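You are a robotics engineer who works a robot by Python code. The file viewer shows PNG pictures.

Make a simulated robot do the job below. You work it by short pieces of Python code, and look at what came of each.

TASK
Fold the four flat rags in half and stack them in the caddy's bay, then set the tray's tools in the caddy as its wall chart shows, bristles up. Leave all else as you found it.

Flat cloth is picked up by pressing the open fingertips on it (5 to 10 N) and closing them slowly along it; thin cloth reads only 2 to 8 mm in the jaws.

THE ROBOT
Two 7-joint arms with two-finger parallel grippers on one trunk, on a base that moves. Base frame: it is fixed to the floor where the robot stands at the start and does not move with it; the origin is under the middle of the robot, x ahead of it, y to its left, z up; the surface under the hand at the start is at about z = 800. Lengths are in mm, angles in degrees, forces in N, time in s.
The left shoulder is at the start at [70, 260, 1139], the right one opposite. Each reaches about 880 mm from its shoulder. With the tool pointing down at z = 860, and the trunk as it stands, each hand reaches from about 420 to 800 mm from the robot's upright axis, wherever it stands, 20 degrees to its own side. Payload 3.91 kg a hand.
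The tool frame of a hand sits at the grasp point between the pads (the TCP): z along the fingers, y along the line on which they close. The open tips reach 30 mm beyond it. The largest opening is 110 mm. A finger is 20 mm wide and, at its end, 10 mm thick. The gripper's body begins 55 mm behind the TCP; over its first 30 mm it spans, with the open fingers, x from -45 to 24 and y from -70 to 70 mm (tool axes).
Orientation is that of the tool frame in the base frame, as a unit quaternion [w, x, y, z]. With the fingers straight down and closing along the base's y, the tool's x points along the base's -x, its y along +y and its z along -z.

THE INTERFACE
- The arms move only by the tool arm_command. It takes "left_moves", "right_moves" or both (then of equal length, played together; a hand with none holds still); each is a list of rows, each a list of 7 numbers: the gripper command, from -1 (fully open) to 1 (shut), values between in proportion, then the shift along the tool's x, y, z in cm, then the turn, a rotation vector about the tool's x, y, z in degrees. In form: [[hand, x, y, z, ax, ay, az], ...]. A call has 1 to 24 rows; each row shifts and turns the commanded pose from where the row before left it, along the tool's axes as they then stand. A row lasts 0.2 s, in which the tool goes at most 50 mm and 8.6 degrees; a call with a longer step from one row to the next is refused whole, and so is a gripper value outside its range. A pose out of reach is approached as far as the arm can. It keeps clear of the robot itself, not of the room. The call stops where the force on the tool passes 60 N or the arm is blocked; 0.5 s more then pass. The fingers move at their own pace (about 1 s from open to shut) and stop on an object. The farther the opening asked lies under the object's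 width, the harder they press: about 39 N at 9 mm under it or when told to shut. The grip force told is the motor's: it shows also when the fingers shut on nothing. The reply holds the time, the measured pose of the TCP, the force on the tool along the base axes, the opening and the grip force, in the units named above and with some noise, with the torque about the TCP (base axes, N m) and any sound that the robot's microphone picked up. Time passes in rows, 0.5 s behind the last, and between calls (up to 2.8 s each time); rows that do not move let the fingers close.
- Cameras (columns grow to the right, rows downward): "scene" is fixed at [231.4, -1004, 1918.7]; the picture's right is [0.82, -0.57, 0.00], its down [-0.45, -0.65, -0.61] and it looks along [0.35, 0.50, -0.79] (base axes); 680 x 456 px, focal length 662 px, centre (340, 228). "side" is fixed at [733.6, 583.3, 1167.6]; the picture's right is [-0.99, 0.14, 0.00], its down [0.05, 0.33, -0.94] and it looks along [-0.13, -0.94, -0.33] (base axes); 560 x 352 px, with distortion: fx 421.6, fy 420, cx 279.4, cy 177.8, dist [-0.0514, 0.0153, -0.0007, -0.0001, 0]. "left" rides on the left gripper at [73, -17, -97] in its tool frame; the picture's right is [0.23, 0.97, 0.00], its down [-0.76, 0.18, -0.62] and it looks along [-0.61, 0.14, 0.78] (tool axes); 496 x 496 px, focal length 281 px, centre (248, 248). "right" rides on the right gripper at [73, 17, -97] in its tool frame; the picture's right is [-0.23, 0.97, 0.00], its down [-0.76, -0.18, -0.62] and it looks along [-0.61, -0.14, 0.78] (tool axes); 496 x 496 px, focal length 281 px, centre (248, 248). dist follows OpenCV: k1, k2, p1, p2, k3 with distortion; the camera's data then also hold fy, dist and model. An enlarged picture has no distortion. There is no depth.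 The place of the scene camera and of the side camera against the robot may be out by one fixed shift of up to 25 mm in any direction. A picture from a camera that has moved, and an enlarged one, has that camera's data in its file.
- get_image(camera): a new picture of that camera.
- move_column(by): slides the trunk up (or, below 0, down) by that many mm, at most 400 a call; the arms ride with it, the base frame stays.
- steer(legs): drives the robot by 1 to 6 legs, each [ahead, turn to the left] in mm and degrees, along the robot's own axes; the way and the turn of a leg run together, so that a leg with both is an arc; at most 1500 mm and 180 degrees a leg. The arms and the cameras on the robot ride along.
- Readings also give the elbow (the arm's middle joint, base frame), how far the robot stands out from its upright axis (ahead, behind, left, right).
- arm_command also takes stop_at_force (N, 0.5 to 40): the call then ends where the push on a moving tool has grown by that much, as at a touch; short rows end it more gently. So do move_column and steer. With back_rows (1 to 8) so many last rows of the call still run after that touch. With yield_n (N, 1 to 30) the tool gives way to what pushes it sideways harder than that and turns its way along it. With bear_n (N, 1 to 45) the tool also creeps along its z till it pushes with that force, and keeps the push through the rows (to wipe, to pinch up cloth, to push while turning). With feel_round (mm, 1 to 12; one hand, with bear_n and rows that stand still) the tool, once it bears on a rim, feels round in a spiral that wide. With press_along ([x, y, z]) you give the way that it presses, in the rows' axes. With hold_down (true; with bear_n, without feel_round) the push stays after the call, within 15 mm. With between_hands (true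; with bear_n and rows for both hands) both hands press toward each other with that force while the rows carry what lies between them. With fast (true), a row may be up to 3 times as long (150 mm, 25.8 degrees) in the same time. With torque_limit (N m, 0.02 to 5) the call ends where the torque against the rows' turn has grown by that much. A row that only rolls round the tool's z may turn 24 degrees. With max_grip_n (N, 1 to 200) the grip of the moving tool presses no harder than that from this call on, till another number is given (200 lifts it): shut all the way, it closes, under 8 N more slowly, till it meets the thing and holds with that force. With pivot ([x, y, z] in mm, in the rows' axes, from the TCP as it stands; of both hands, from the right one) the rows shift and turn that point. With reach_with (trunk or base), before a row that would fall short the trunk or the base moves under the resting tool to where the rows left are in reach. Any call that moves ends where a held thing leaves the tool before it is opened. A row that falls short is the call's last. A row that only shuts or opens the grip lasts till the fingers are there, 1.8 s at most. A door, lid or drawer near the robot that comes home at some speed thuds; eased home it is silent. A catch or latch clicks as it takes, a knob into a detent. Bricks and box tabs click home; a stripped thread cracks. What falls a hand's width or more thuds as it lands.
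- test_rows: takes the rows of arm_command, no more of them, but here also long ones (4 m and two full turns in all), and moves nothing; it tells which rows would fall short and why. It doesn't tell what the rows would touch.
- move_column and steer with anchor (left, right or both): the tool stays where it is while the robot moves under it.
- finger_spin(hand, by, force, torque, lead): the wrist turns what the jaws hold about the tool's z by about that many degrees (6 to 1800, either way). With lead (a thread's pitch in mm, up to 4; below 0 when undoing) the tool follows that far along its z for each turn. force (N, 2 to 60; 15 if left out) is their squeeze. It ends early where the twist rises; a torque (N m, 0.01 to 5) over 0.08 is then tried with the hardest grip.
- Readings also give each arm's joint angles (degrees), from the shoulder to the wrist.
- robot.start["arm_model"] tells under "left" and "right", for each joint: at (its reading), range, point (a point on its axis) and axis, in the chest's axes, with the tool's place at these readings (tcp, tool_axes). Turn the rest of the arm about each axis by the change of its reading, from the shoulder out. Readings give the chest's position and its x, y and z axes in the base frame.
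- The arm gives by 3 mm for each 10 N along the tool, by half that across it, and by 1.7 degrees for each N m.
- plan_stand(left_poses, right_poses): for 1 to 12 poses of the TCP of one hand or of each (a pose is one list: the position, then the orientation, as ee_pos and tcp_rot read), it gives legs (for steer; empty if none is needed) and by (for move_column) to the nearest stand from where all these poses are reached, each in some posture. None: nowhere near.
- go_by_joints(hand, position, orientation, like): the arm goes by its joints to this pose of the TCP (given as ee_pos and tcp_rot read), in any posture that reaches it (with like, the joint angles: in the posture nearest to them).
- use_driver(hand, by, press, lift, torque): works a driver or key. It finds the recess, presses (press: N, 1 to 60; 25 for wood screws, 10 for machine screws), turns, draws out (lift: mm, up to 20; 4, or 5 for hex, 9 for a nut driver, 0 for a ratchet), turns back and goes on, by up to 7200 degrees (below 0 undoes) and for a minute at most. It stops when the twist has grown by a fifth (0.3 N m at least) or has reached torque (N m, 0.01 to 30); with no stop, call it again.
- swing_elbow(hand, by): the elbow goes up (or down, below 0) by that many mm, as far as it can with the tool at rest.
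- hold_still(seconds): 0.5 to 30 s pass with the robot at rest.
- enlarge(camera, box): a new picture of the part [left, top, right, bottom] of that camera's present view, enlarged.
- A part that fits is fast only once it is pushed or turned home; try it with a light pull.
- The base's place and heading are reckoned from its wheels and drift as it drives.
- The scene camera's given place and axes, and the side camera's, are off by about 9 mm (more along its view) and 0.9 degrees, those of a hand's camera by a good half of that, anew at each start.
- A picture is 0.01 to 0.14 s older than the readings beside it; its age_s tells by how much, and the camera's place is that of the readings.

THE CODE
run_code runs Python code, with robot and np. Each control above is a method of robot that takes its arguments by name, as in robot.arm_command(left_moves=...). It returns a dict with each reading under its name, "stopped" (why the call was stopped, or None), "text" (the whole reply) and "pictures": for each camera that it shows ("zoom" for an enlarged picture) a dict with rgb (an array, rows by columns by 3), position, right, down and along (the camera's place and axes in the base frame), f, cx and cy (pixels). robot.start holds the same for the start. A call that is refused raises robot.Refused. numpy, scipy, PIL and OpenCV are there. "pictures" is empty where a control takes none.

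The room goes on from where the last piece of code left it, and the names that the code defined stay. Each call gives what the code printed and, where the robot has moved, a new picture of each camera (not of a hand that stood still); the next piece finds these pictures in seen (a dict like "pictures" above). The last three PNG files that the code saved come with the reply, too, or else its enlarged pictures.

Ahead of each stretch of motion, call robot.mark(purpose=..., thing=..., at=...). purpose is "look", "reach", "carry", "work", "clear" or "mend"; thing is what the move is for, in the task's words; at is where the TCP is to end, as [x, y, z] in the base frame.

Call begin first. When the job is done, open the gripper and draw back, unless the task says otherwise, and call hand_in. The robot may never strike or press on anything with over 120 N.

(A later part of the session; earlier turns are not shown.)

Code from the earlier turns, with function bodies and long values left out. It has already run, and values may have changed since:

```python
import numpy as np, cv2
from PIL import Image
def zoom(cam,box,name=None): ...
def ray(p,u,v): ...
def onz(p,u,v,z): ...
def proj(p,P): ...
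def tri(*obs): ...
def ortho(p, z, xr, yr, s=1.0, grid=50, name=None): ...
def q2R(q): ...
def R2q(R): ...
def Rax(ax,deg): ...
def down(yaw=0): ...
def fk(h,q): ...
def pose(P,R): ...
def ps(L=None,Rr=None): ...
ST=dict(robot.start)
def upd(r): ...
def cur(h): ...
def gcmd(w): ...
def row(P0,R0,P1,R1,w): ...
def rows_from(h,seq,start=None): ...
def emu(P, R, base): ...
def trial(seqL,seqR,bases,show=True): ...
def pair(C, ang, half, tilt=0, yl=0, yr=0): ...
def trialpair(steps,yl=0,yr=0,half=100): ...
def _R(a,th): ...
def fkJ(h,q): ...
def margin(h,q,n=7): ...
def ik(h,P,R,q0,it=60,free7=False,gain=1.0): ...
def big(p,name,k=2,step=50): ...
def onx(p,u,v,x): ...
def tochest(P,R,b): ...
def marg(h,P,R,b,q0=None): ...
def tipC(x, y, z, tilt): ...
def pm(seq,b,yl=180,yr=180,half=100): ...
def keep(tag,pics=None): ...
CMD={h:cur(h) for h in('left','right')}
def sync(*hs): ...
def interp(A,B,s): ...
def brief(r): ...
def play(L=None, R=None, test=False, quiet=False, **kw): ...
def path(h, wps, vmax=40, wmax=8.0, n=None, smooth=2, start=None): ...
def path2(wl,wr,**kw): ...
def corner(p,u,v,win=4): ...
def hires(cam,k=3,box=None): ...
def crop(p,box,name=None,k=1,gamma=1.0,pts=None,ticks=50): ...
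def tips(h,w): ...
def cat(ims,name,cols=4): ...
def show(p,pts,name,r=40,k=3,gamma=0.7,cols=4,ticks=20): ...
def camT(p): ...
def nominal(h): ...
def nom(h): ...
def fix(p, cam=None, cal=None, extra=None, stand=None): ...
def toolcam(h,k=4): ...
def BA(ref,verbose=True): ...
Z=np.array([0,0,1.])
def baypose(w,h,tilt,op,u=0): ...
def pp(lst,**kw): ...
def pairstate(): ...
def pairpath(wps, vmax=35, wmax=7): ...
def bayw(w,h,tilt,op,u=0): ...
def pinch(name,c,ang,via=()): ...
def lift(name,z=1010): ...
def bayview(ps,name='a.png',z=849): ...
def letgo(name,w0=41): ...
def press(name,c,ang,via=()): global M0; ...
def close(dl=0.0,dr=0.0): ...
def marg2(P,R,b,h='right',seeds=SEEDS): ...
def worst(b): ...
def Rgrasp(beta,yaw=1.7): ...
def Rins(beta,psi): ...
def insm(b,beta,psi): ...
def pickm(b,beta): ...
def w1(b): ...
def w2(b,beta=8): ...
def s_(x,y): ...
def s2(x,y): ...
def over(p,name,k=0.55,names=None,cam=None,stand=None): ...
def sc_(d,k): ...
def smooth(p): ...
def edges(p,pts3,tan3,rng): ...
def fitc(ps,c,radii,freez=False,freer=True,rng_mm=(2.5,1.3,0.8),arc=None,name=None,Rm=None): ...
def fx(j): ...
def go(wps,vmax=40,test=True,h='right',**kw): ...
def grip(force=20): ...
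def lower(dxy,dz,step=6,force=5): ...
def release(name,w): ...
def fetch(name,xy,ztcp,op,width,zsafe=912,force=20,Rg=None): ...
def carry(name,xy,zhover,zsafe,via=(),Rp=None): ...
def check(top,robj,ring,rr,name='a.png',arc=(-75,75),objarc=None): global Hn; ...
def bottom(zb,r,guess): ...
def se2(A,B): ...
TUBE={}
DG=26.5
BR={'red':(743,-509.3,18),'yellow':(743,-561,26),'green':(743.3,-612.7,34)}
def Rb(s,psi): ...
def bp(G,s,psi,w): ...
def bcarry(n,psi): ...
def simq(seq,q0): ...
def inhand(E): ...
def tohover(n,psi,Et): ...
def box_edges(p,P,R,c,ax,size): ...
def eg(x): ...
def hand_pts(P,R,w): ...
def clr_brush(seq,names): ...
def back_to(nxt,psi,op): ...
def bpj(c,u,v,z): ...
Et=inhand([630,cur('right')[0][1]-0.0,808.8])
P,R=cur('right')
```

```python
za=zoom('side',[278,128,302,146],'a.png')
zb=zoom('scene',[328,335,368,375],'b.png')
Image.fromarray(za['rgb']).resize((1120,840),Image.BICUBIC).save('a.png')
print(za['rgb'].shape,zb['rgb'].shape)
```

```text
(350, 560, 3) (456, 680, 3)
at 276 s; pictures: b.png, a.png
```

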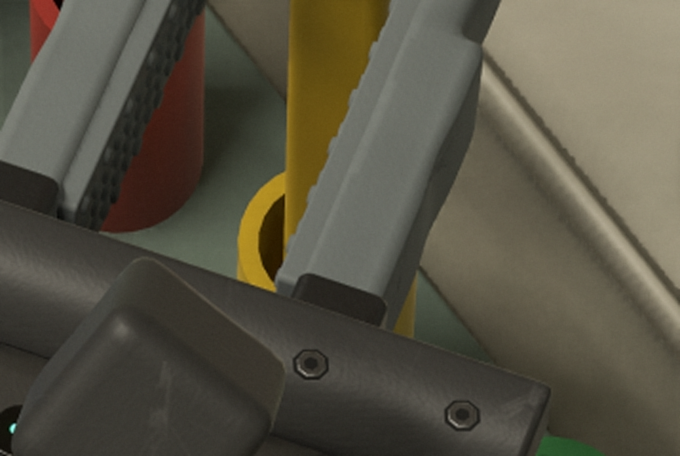

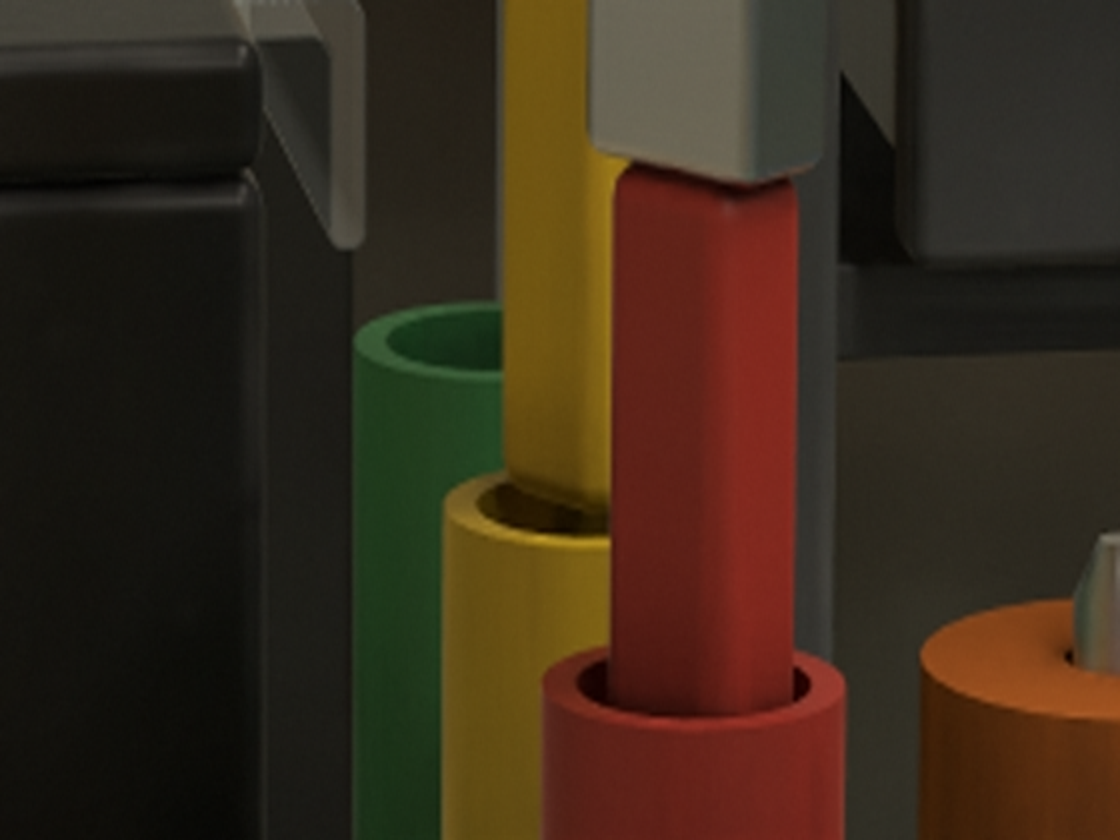

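```python
P,R=CMD['right']; P1=P+[0.7,3.1,0]
robot.mark(purpose='mend',thing='yellow brush',at=[float(v) for v in P1-Z*59])
s=[(P+[0.4,1.8,2.0],R,0),(P1+Z*1.0,R,0)]+[(P1-Z*d,R,0) for d in np.linspace(3,63,10)]
r=play(None,s,stop_at_force=5)
P,R=cur('right'); print('end',P+R@Et)
zoom('side',[250,90,350,160],'a.png');
```

```text
t=280.1 stopped=stopped in row 12 (right hand): the force on the tool changed by as much as was asked; the commanded pose now lies on the row's line, as far along as the tool got
left P=[508.4, 241.8, 1087.0] F=[0.5, -0.1, -0.4] M=[0.01, 0.08, -0.01] w=56.1 gf=0.0 q=[132, 46, -128, 134, -67, 16, 29]
right P=[520.7, -586.6, 923.7] F=[0.9, -0.6, 1.9] M=[-0.24, 0.14, 0.11] w=26.9 gf=27.4 q=[54, 84, -141, 97, 74, 24, -105]
right joints allow a turn about the tool's z of: [270.0, -60.0]
robot x, y, heading: [131.7, -97.8, 4.1]
chest position: [133.5, -97.5, 1255.5]
stopped in row 12 (right hand): the force on the tool changed by as much as was asked; the commanded pose now lies on the row's line, as far along as the tool got
end [ 543.51201834 -571.26324121  805.85562954]
at 280 s; pictures: scene, right, side, a.png
```

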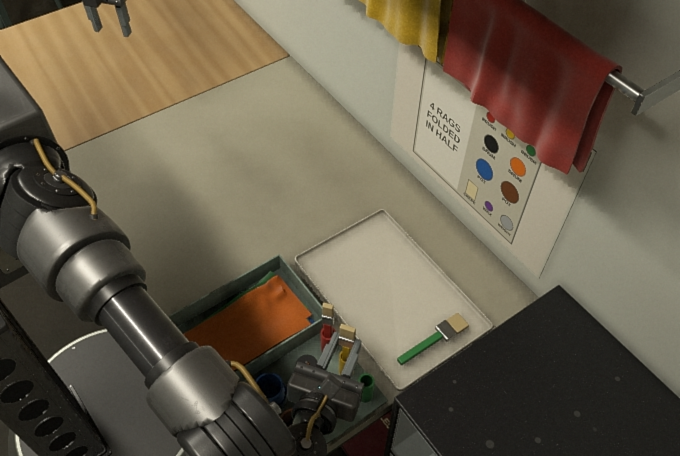

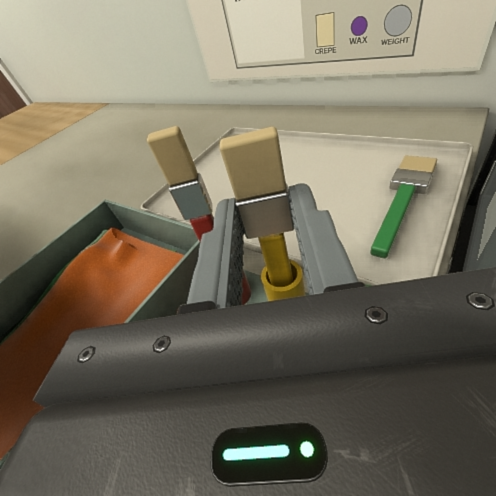

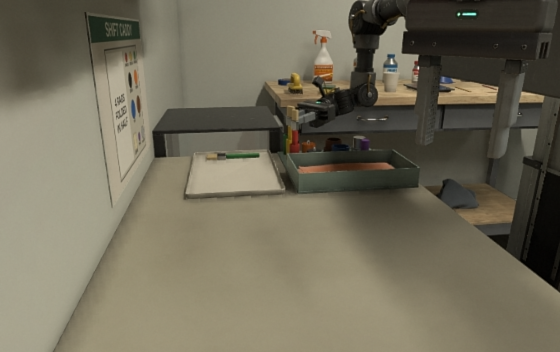

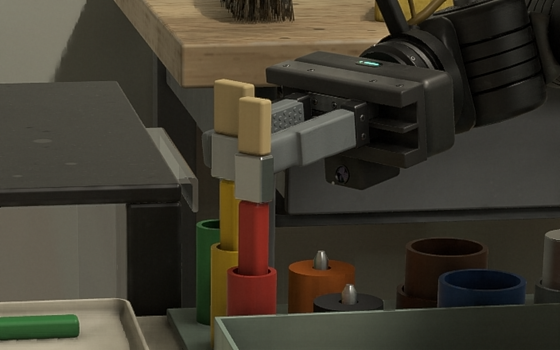

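```python
BR['green']=(743,-612.7,34)
def clr_cab(seq):
    out=[]
    for P,R,w in seq:
        Q=hand_pts(P,R,w); d=np.c_[np.maximum(555-Q[:,0],0),np.maximum(Q[:,1]+684,0),np.maximum(Q[:,2]-875,0)]
        out.append(int(np.linalg.norm(d,axis=1).min()))
    return out
wps=back_to('green',35,46); x,y,_=BR['green']
wps[0]=wps[0][:2]+(42,)
s=path('right',wps,vmax=36,wmax=7.5,start=CMD['right']+(42,))
full=s+[bp((x,y,809.7),0,0,46)]
print(len(s),clr_brush(full,['red']),clr_brush(full,['yellow']),clr_cab(full),sep='\n')
t=play(None,full,test=True)
```

```text
18
[34, 49, 54, 56, 60, 70, 79, 84, 80, 77, 78, 83, 92, 105, 118, 134, 151, 162, 162]
[9, 20, 25, 37, 47, 52, 58, 62, 62, 60, 60, 67, 79, 95, 110, 127, 145, 155, 155]
[60, 80, 101, 121, 130, 137, 142, 137, 128, 114, 99, 85, 72, 59, 43, 34, 35, 36, 12]
TEST 19 every row is in reach
at 280 s; pictures: scene, side
```

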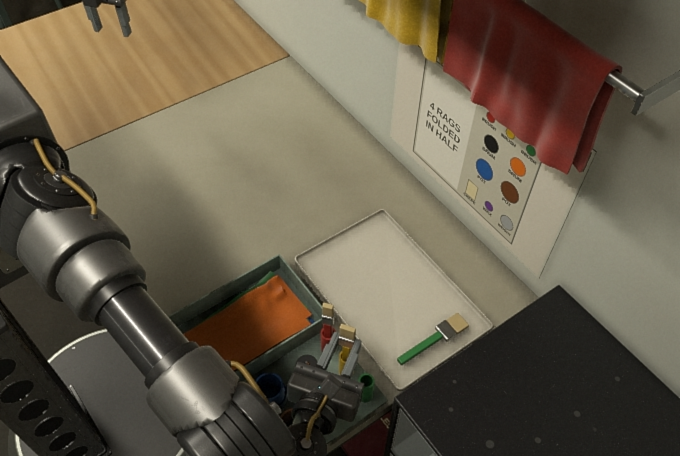

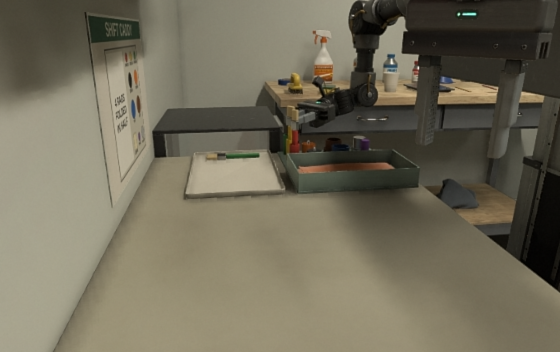

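```python
r=release('yellow brush',42); print(r['right_grip_width'], r['stopped'])
robot.mark(purpose='reach',thing='green brush',at=[float(v) for v in bp((x,y,809.7),0,0,46)[0]])
r=play(None,s)
zoom('side',[180,60,340,180],'a.png')
ph=fix(hires('right',3))
ortho(ph,814.5,(610,800),(-700,-560),s=4,grid=10,name='b.png');
ortho(ph,875,(610,860),(-760,-560),s=3,grid=10,name='c.png');
```

```text
42.0 None
t=285.5 stopped=None
left P=[508.4, 241.2, 1087.1] F=[0.6, 0.1, -0.2] M=[-0.02, 0.09, -0.01] w=56.1 gf=0.1 q=[132, 46, -128, 134, -67, 16, 29]
right P=[746.8, -612.3, 876.1] F=[-0.7, -0.5, -0.1] M=[0.04, -0.1, 0.0] w=44.9 gf=0.1 q=[83, 31, -132, 24, -71, 38, -87]
right joints allow a turn about the tool's z of: [260.0, -100.0]
robot x, y, heading: [131.7, -97.7, 4.1]
chest position: [133.5, -98.1, 1255.3]
at 285 s; pictures: scene, right, side, a.png, b.png, c.png
```

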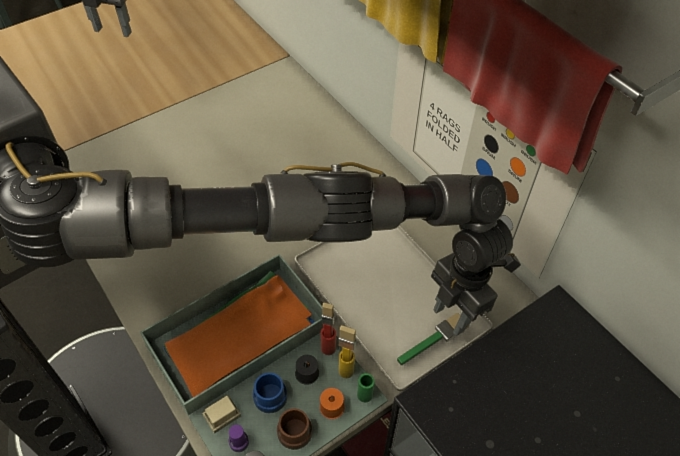

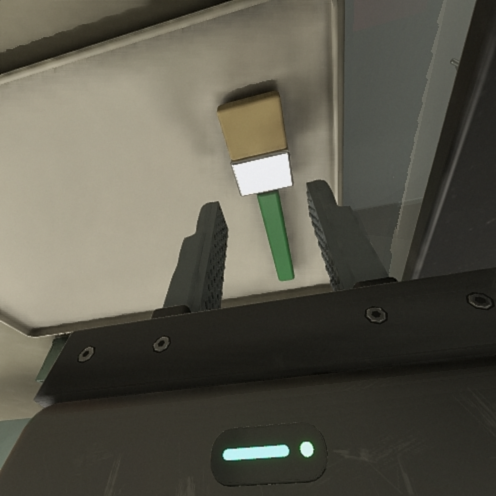

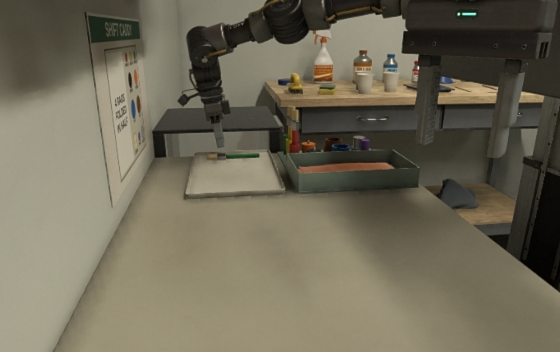

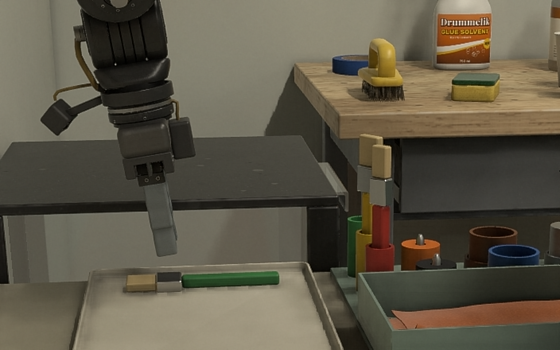

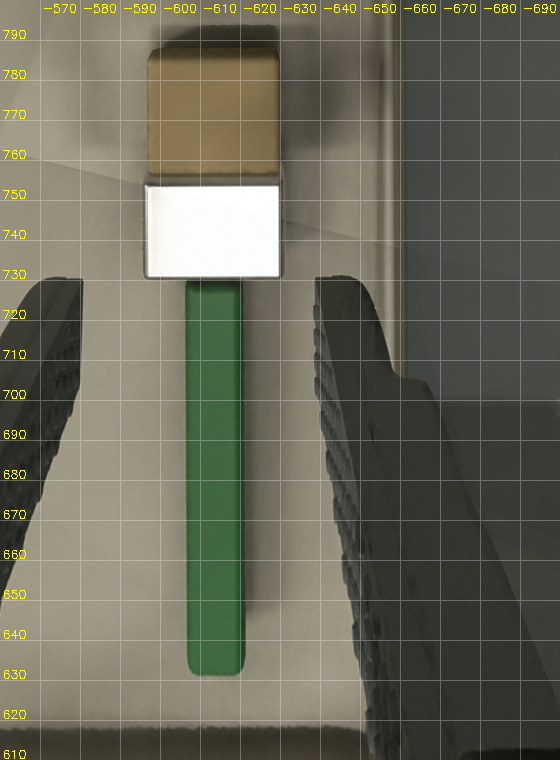

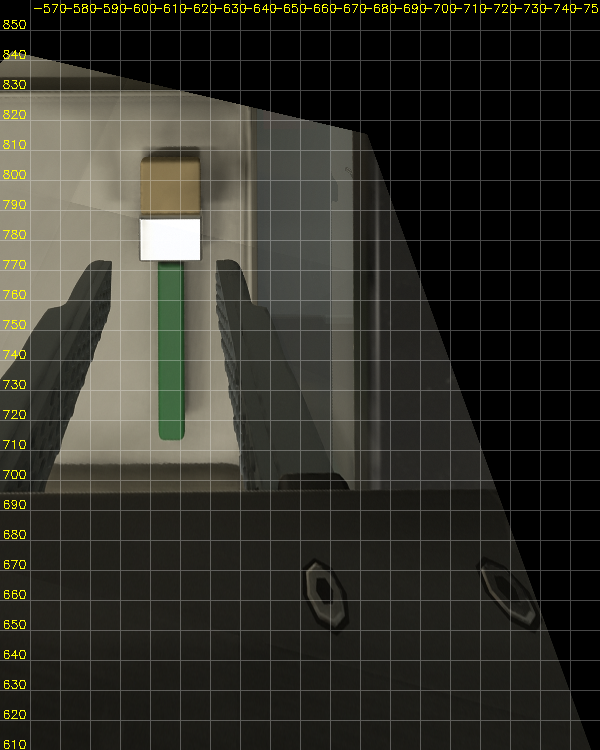

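```python
BR['green']=(743,-613.0,34); x,y,_=BR['green']
s=[bp((x,y,z),0,0,45) for z in (843,834,826,818,813,809.7)]
r=play(None,s,quiet=True,stop_at_force=6); print(r['right_ee_pos'],r['right_contact_force'],r['stopped'])
if not r['stopped']: r=grip(30)
```

```text
[746.4, -612.9, 835.6] [0.0, -0.1, 0.1] None
t=288.6 stopped=None
left P=[508.5, 242.0, 1087.0] F=[0.3, -0.1, 0.2] M=[0.01, 0.04, -0.01] w=56.1 gf=0.1 q=[132, 46, -128, 134, -67, 16, 29]
right P=[746.8, -612.8, 835.5] F=[-0.1, -0.2, 0.7] M=[0.02, 0.02, 0.0] w=34.9 gf=26.7 q=[78, 28, -141, 20, -61, 47, -80]
left_mean force: [0.5, 0.09, -0.1]
right_mean force: [-0.2, -0.26, 0.48]
right joints allow a turn about the tool's z of: [250.0, -100.0]
robot x, y, heading: [131.7, -97.7, 4.1]
chest position: [133.6, -97.3, 1255.3]
at 289 s; pictures: scene, right, side
```

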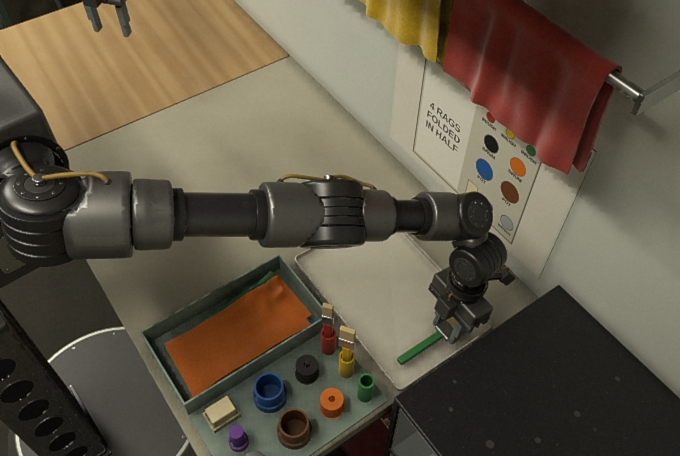

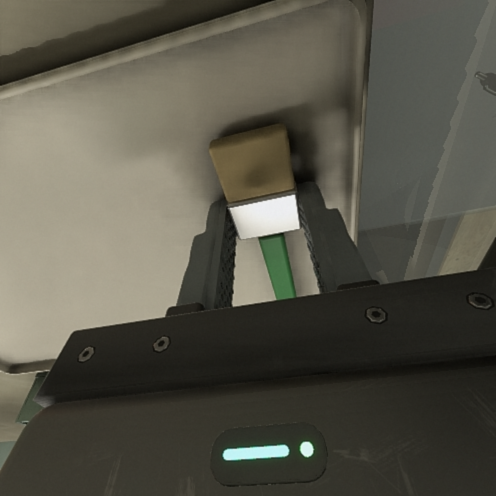

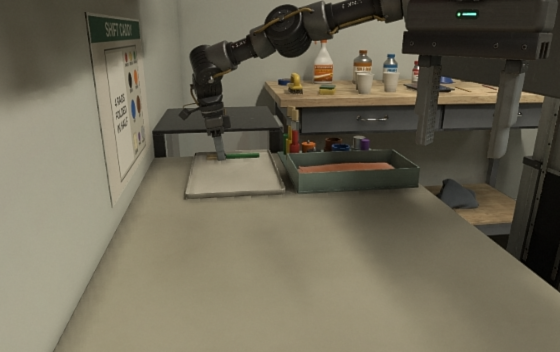

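```python
Et=inhand([630,cur('right')[0][1]-0.0,808.8])
zoom('scene',[300,295,400,405],'a.png'); zoom('side',[265,100,325,160],'b.png')
for psi in (24,28,32,36):
    wps=bcarry('green',psi); R=wps[-1][1]; tx,ty=TUBE['green'][:2]
    Pend=np.array([tx,ty,875.])-R@Et
    seq=path('right',wps,vmax=34,wmax=7)+[(Pend-Z*d,R,w) for d,w in((35,35),(69,35),(69,50))]
    print(psi,clr_brush(seq,['yellow']),clr_cab(seq),sep='\n')
    t=play(None,seq,test=True)
```

```text
24
[154, 148, 133, 117, 103, 89, 74, 61, 54, 54, 56, 54, 57, 68, 60, 45, 34, 15, 15, 9]
[30, 56, 57, 57, 63, 73, 82, 92, 103, 116, 127, 132, 131, 127, 121, 113, 101, 73, 43, 39]
TEST 20 every row is in reach
28
[154, 148, 132, 116, 102, 88, 72, 60, 54, 54, 57, 56, 61, 69, 60, 45, 35, 16, 16, 11]
[30, 56, 57, 57, 63, 73, 82, 92, 103, 115, 127, 132, 131, 125, 119, 109, 97, 72, 43, 39]
TEST 20 every row is in reach
32
[154, 148, 132, 115, 101, 86, 71, 59, 54, 55, 57, 58, 64, 69, 61, 46, 35, 17, 17, 13]
[30, 56, 56, 57, 63, 72, 82, 92, 103, 115, 127, 132, 131, 125, 118, 106, 93, 66, 43, 39]
TEST 20 every row is in reach
36
[154, 148, 131, 115, 99, 85, 70, 58, 54, 55, 59, 61, 68, 69, 61, 46, 35, 19, 19, 16]
[30, 57, 56, 57, 63, 72, 81, 91, 103, 115, 127, 132, 131, 124, 117, 103, 89, 61, 42, 39]
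TEST 20 every row is in reach
at 289 s; pictures: scene, side, a.png, b.png
```

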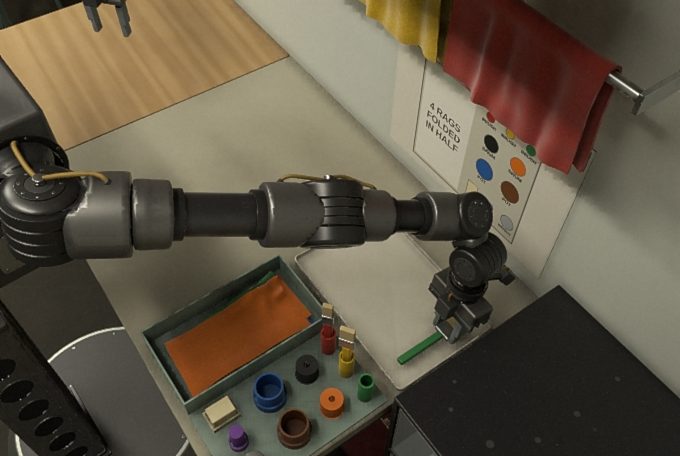

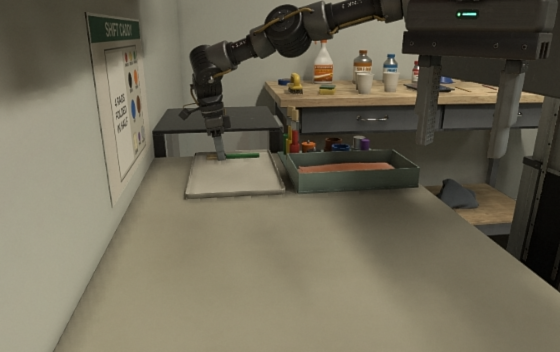

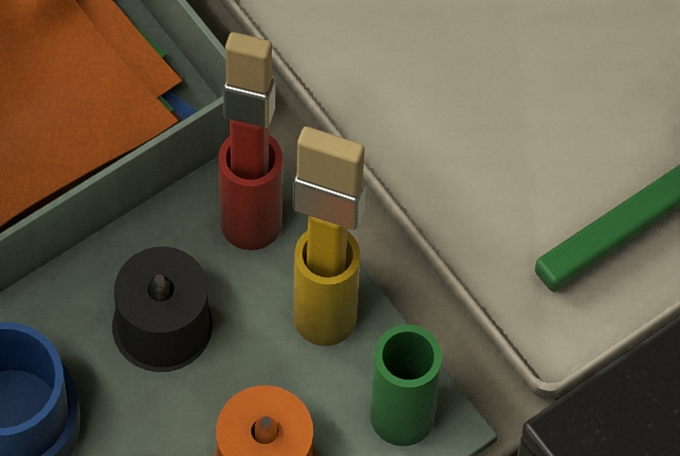

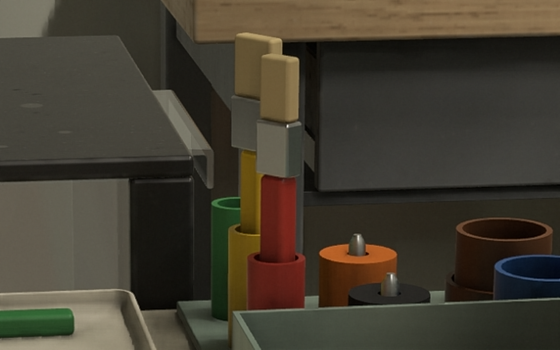

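```python
TUBE0=dict(TUBE); g=list(TUBE['green']); g[0]+=0.8; g[1]+=2.6; TUBE['green']=tuple(g)
r=tohover('green',34,Et)
za=zoom('side',[274,124,302,146]); Image.fromarray(za['rgb']).resize((1120,700),Image.BICUBIC).save('a.png')
zb=zoom('scene',[345,355,390,405],'b.png')
P,R=cur('right'); print(P+R@Et)
```

```text
in hand [-111.9   -0.2   42.7] offset [-0.3 -0.4  0.1]
TEST 18 every row is in reach
t=292.5 stopped=None
left P=[508.7, 241.7, 1087.0] F=[0.6, 0.0, 0.0] M=[-0.01, 0.08, -0.01] w=56.1 gf=0.0 q=[132, 46, -128, 134, -66, 16, 29]
right P=[521.4, -642.0, 991.6] F=[0.7, -0.3, 1.0] M=[-0.28, 0.21, 0.08] w=34.9 gf=26.6 q=[103, 114, -144, 102, 18, 40, -114]
right joints allow a turn about the tool's z of: [320.0, -70.0]
robot x, y, heading: [131.7, -97.7, 4.1]
chest position: [133.8, -97.6, 1255.9]
[119.0, -713.0, 1201.0]
[ 543.6196757  -626.64971813  874.87046279]
at 292 s; pictures: scene, right, side, a.png, b.png
```

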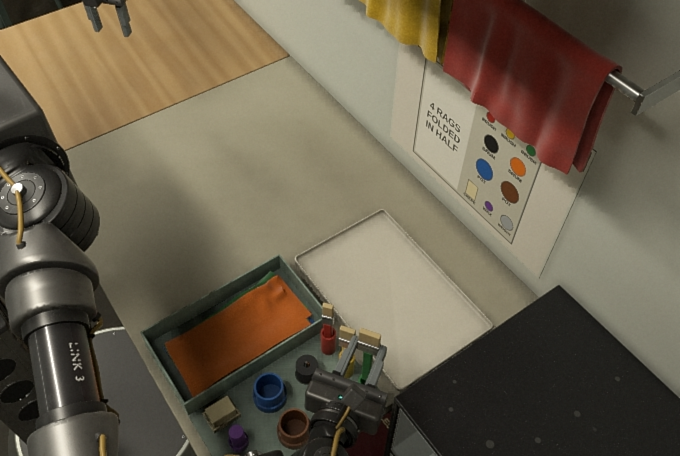

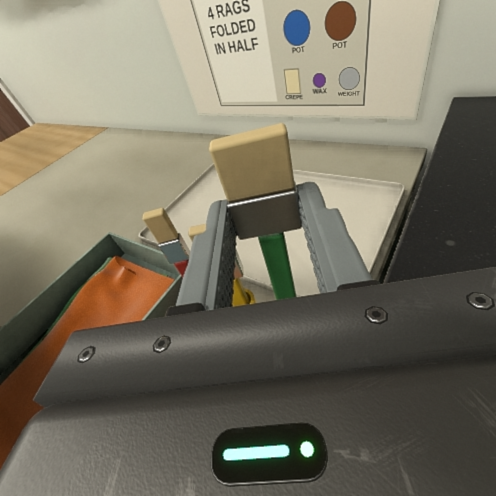

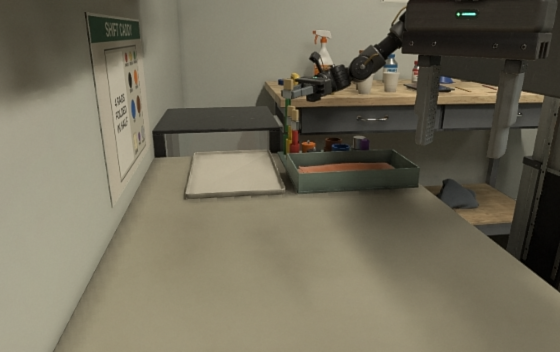

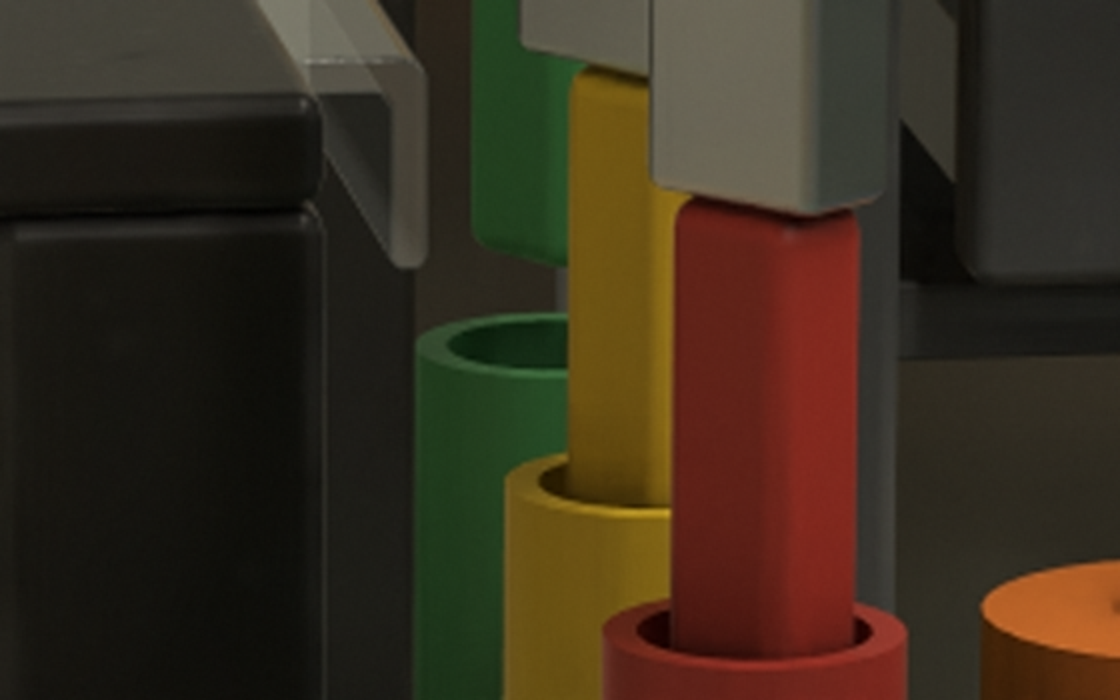

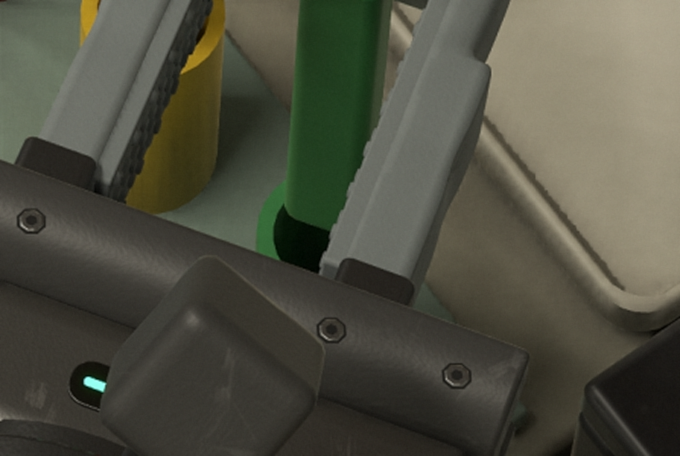

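```python
r=lower([0.0,0.0],72,step=7,force=5)
P,R=cur('right'); print('end',P+R@Et)
zoom('side',[250,90,350,160],'a.png');
```

```text
t=293.9 stopped=stopped in row 4 (right hand): the force on the tool changed by as much as was asked; the commanded pose now lies on the row's line, as far along as the tool got
left P=[509.1, 241.5, 1086.8] F=[0.5, 0.1, 0.2] M=[-0.02, 0.07, -0.01] w=56.1 gf=0.1 q=[132, 46, -128, 134, -66, 16, 29]
right P=[522.4, -642.6, 981.6] F=[0.6, -1.1, 1.2] M=[-0.43, 0.24, 0.03] w=34.9 gf=27.0 q=[108, 116, -146, 101, 13, 41, -117]
right joints allow a turn about the tool's z of: [320.0, -50.0]
robot x, y, heading: [131.8, -97.7, 4.1]
chest position: [134.2, -97.8, 1256.3]
stopped in row 4 (right hand): the force on the tool changed by as much as was asked; the commanded pose now lies on the row's line, as far along as the tool got
end [ 544.13103706 -627.39081393  864.76005526]
at 294 s; pictures: scene, right, side, a.png
```

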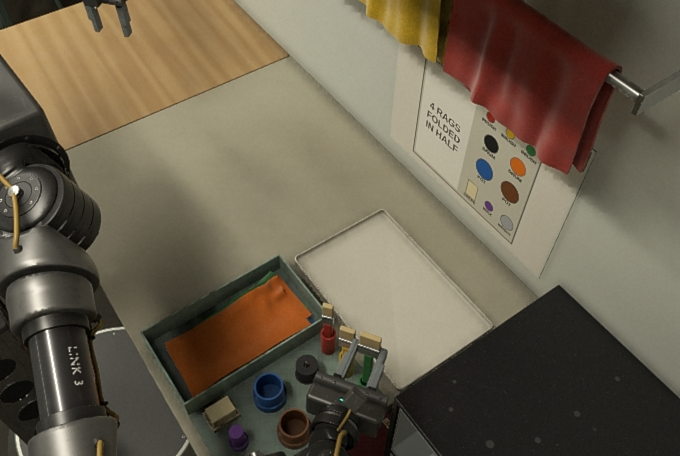

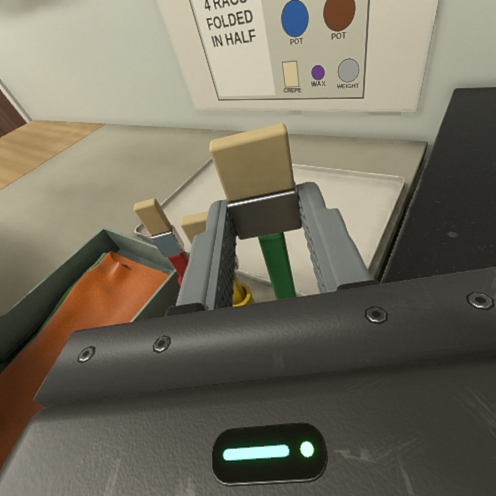

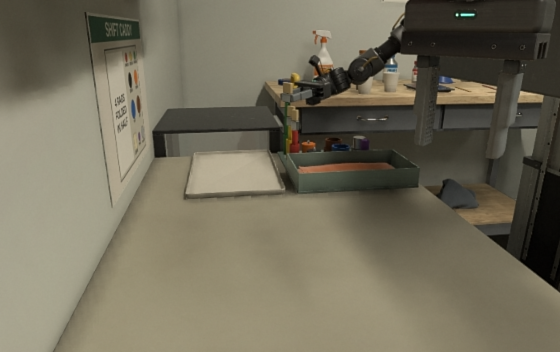

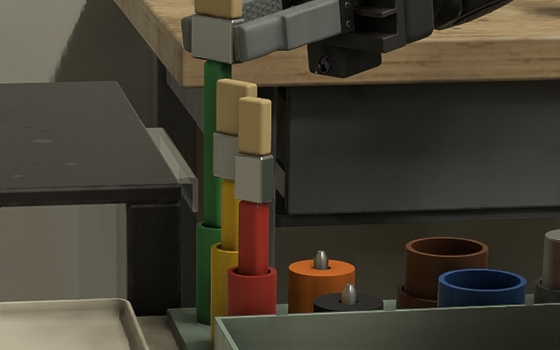

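```python
za=zoom('side',[274,124,302,146]); Image.fromarray(za['rgb']).resize((1120,700),Image.BICUBIC).save('a.png')
zb=zoom('scene',[345,355,390,405],'b.png')
print(CMD['right'][0],cur('right')[0])
```

```text
[ 522.4 -642.6  981.6] [ 522.4 -642.6  981.6]
at 294 s; pictures: a.png, b.png
```

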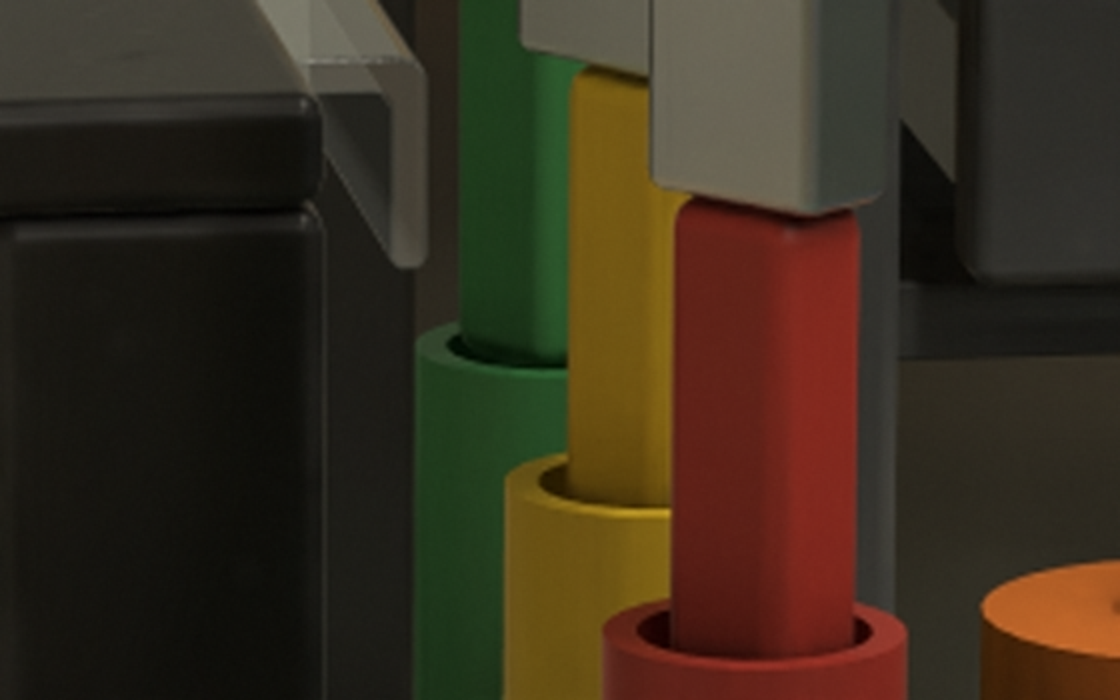

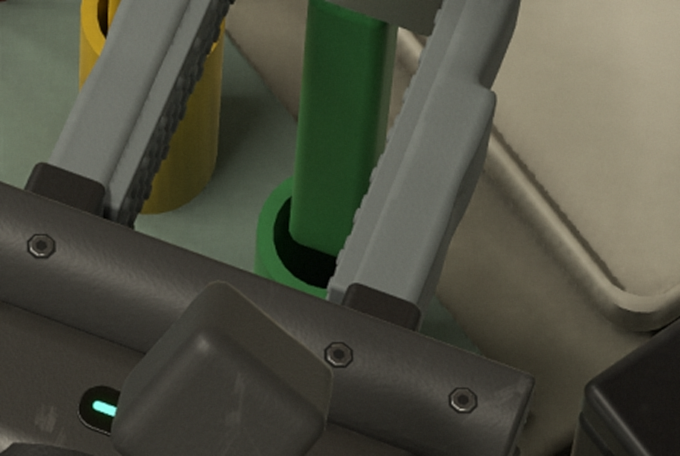

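```python
P,R=CMD['right']; P1=P+[-1.5,-1.3,0]
robot.mark(purpose='mend',thing='green brush',at=[float(v) for v in P1-Z*59])
s=[(P+[-1.0,-0.9,1.5],R,0),(P1+Z*0.5,R,0)]+[(P1-Z*d,R,0) for d in np.linspace(3,62,10)]
r=play(None,s,stop_at_force=5)
P,R=cur('right'); print('end',P+R@Et)
zoom('side',[250,90,350,160],'a.png');
```

```text
t=297.7 stopped=stopped in row 12 (right hand): the force on the tool changed by as much as was asked; the commanded pose now lies on the row's line, as far along as the tool got
left P=[508.4, 241.8, 1087.1] F=[0.5, 0.3, -0.1] M=[-0.05, 0.07, -0.01] w=56.1 gf=0.0 q=[132, 46, -128, 134, -66, 16, 29]
right P=[520.1, -643.1, 922.1] F=[0.8, -0.6, 2.0] M=[-0.28, 0.15, 0.08] w=34.9 gf=26.9 q=[136, 130, -146, 92, -28, 43, -141]
right joints allow a turn about the tool's z of: [330.0, -30.0]
robot x, y, heading: [131.7, -97.7, 4.1]
chest position: [133.4, -97.6, 1256.2]
stopped in row 12 (right hand): the force on the tool changed by as much as was asked; the commanded pose now lies on the row's line, as far along as the tool got
end [ 542.29684004 -627.63514768  805.38124129]
at 298 s; pictures: scene, right, side, a.png
```

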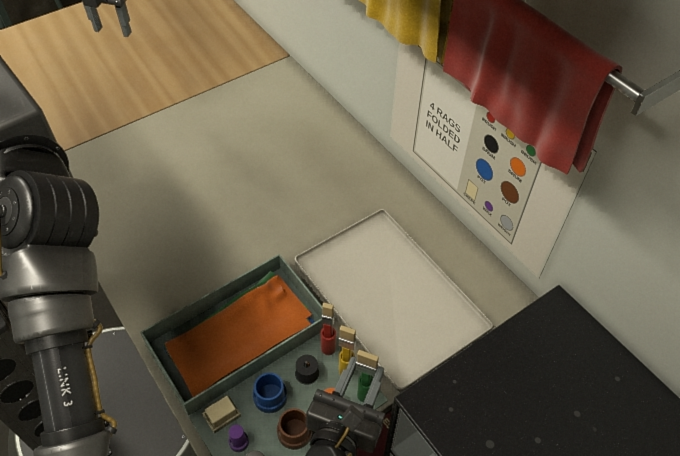

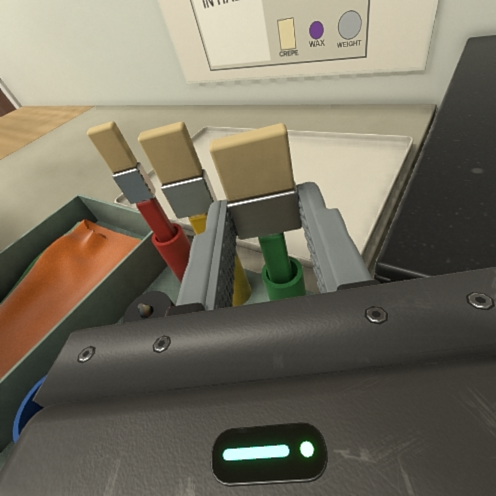

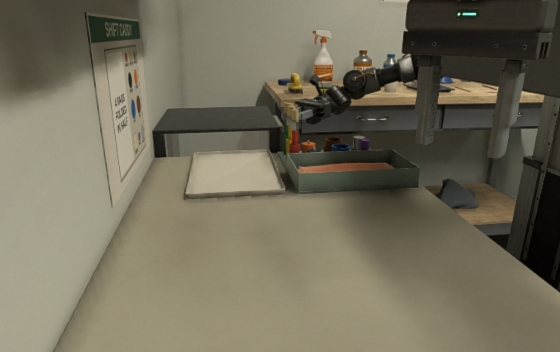

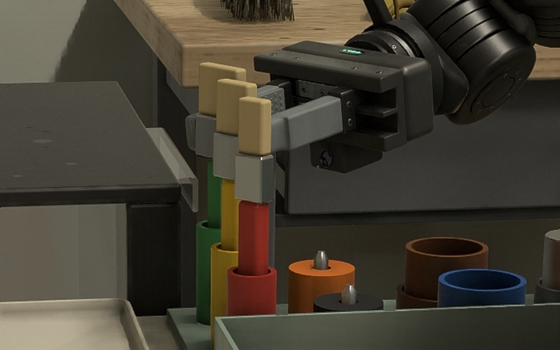

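```python
print(ST['right_elbow'])
P,R=CMD['right']; G=P+R[:,2]*DG; back=-R[:,2]*np.array([1,1,0]); back/=np.linalg.norm(back)
wps=[bp(G+back*32+Z*6,1,34,50),bp(G+back*42+Z*50,1,34,54),bp(G+back*45+Z*110,.92,34,70),bp(G+back*45+Z*165,.8,34,80)]
s=path('right',wps,vmax=34,wmax=7,start=CMD['right']+(50,))
print(len(s),clr_brush(s,['yellow']),clr_brush(s,['green']),clr_cab(s),sep='\n')
t=play(None,s,test=True)
```

```text
[101.0, -661.0, 1072.0]
7
[30, 47, 57, 67, 87, 109, 125]
[11, 22, 32, 49, 75, 101, 118]
[42, 61, 91, 122, 153, 181, 199]
TEST 7 every row is in reach
at 298 s; pictures: scene, side
```

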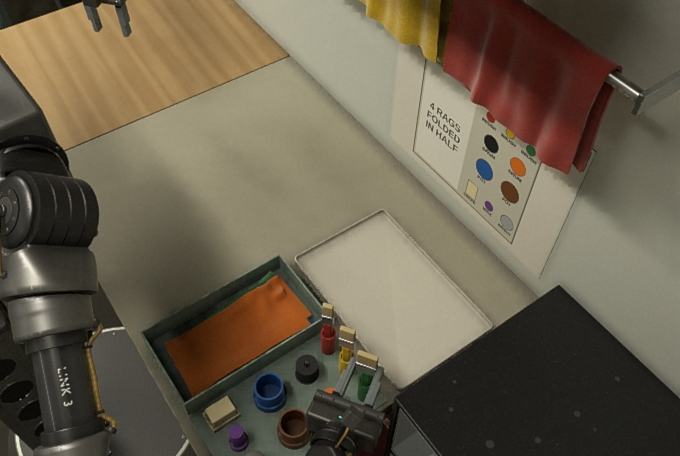

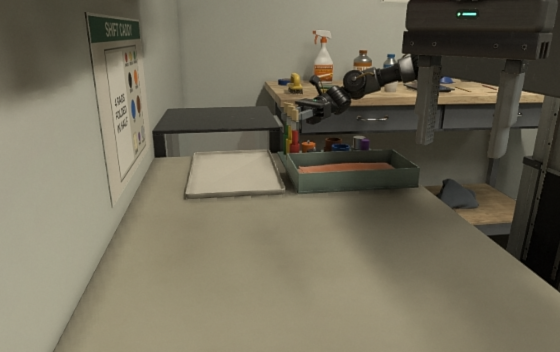

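```python
robot.mark(purpose='clear',thing='green brush',at=[float(v) for v in s[-1][0]])
r=play(None,[CMD['right']+(50,)],quiet=True); print(r['right_grip_width'], r['stopped'])
r=play(None,s); print(r['right_elbow'])
zoom('side',[240,90,430,200],'a.png'); zoom('scene',[130,240,410,456],'b.png');
```

```text
50.0 None
t=300.4 stopped=None
left P=[508.5, 241.9, 1087.1] F=[0.5, -0.1, -0.1] M=[0.0, 0.07, -0.01] w=56.1 gf=0.0 q=[132, 46, -128, 134, -66, 16, 29]
right P=[483.1, -664.9, 1095.5] F=[0.7, -0.6, 1.1] M=[-0.16, 0.18, 0.1] w=79.8 gf=0.1 q=[106, 128, -99, 117, -42, 26, -113]
right joints allow a turn about the tool's z of: [290.0, -60.0]
robot x, y, heading: [131.7, -97.7, 4.1]
chest position: [133.5, -97.5, 1257.0]
[43.0, -681.0, 1193.0]
at 300 s; pictures: scene, right, side, a.png, b.png
```

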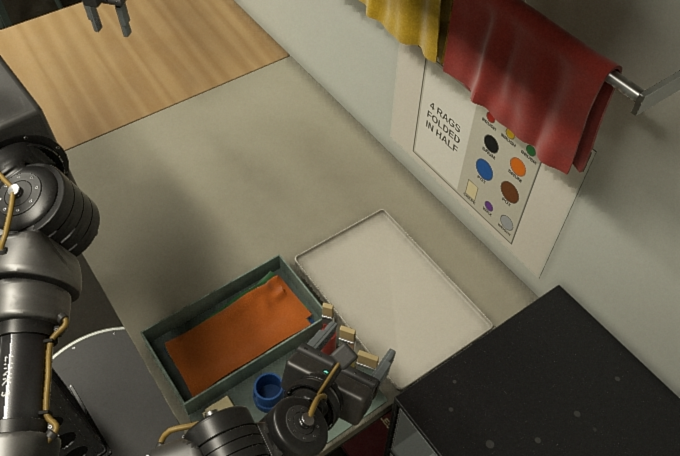

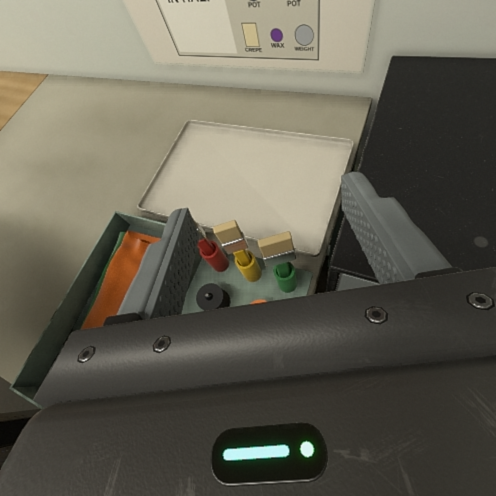

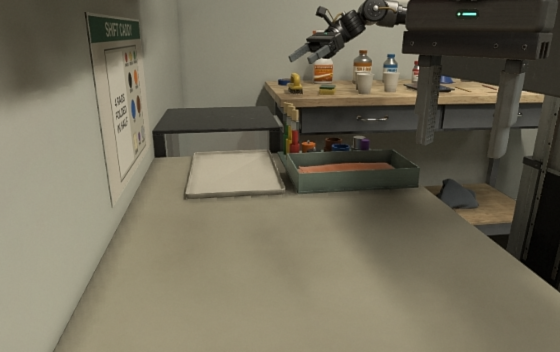

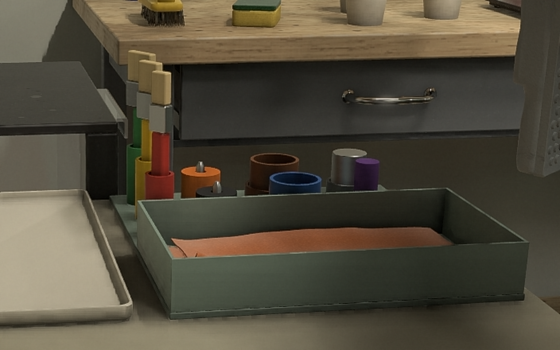

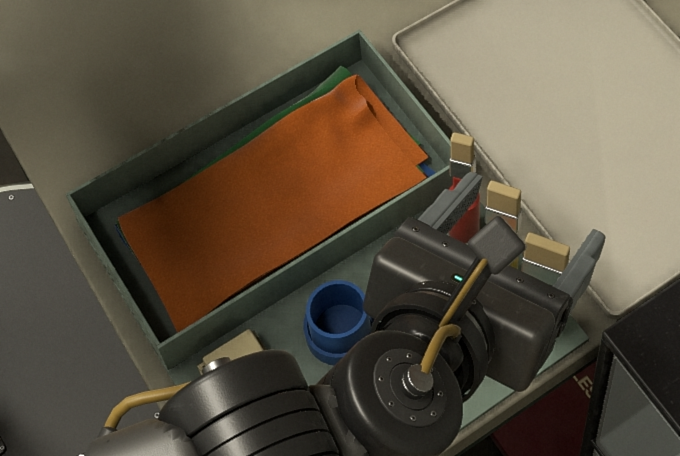

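```python
za=zoom('side',[70,0,170,210]); Image.fromarray(za['rgb']).save('a.png')
zb=zoom('right',[130,170,350,320],'b.png')
zc=zoom('side',[275,95,385,165],'c.png')
p0=robot.start['pictures']['scene']['rgb']; p1=robot.get_image(camera='scene')['pictures']['scene']['rgb']
Image.fromarray(np.hstack([p0,p1])).save('d.png')
```

```text
at 300 s; pictures: b.png, c.png, d.png
```

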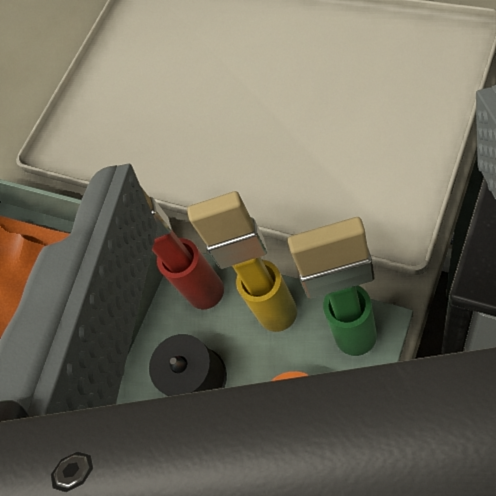

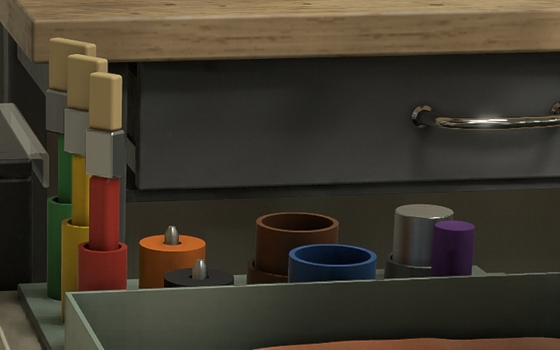

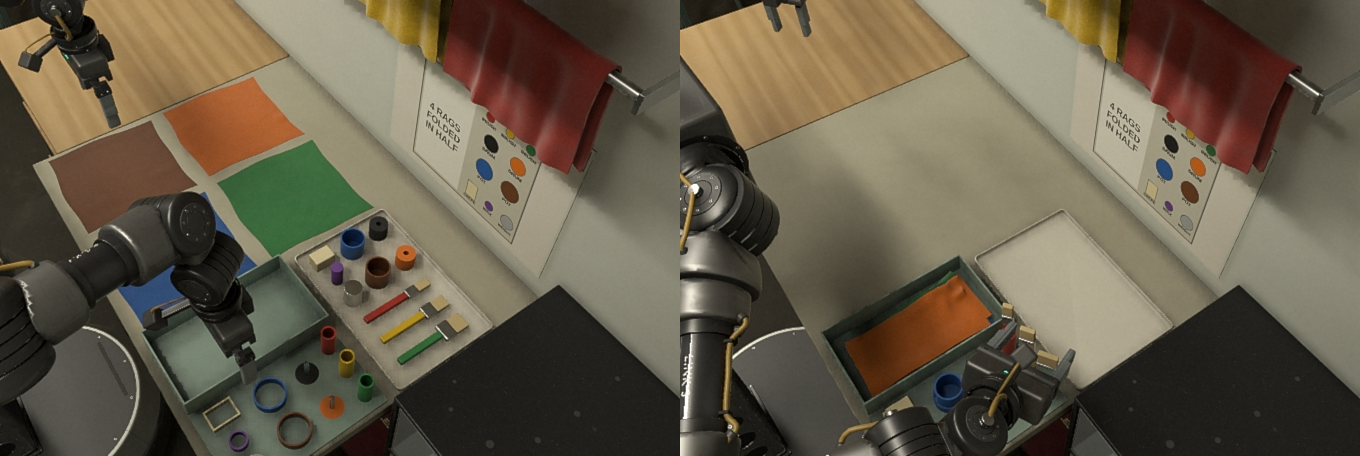

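Request:
hand_in()

```text
Handed in.
```

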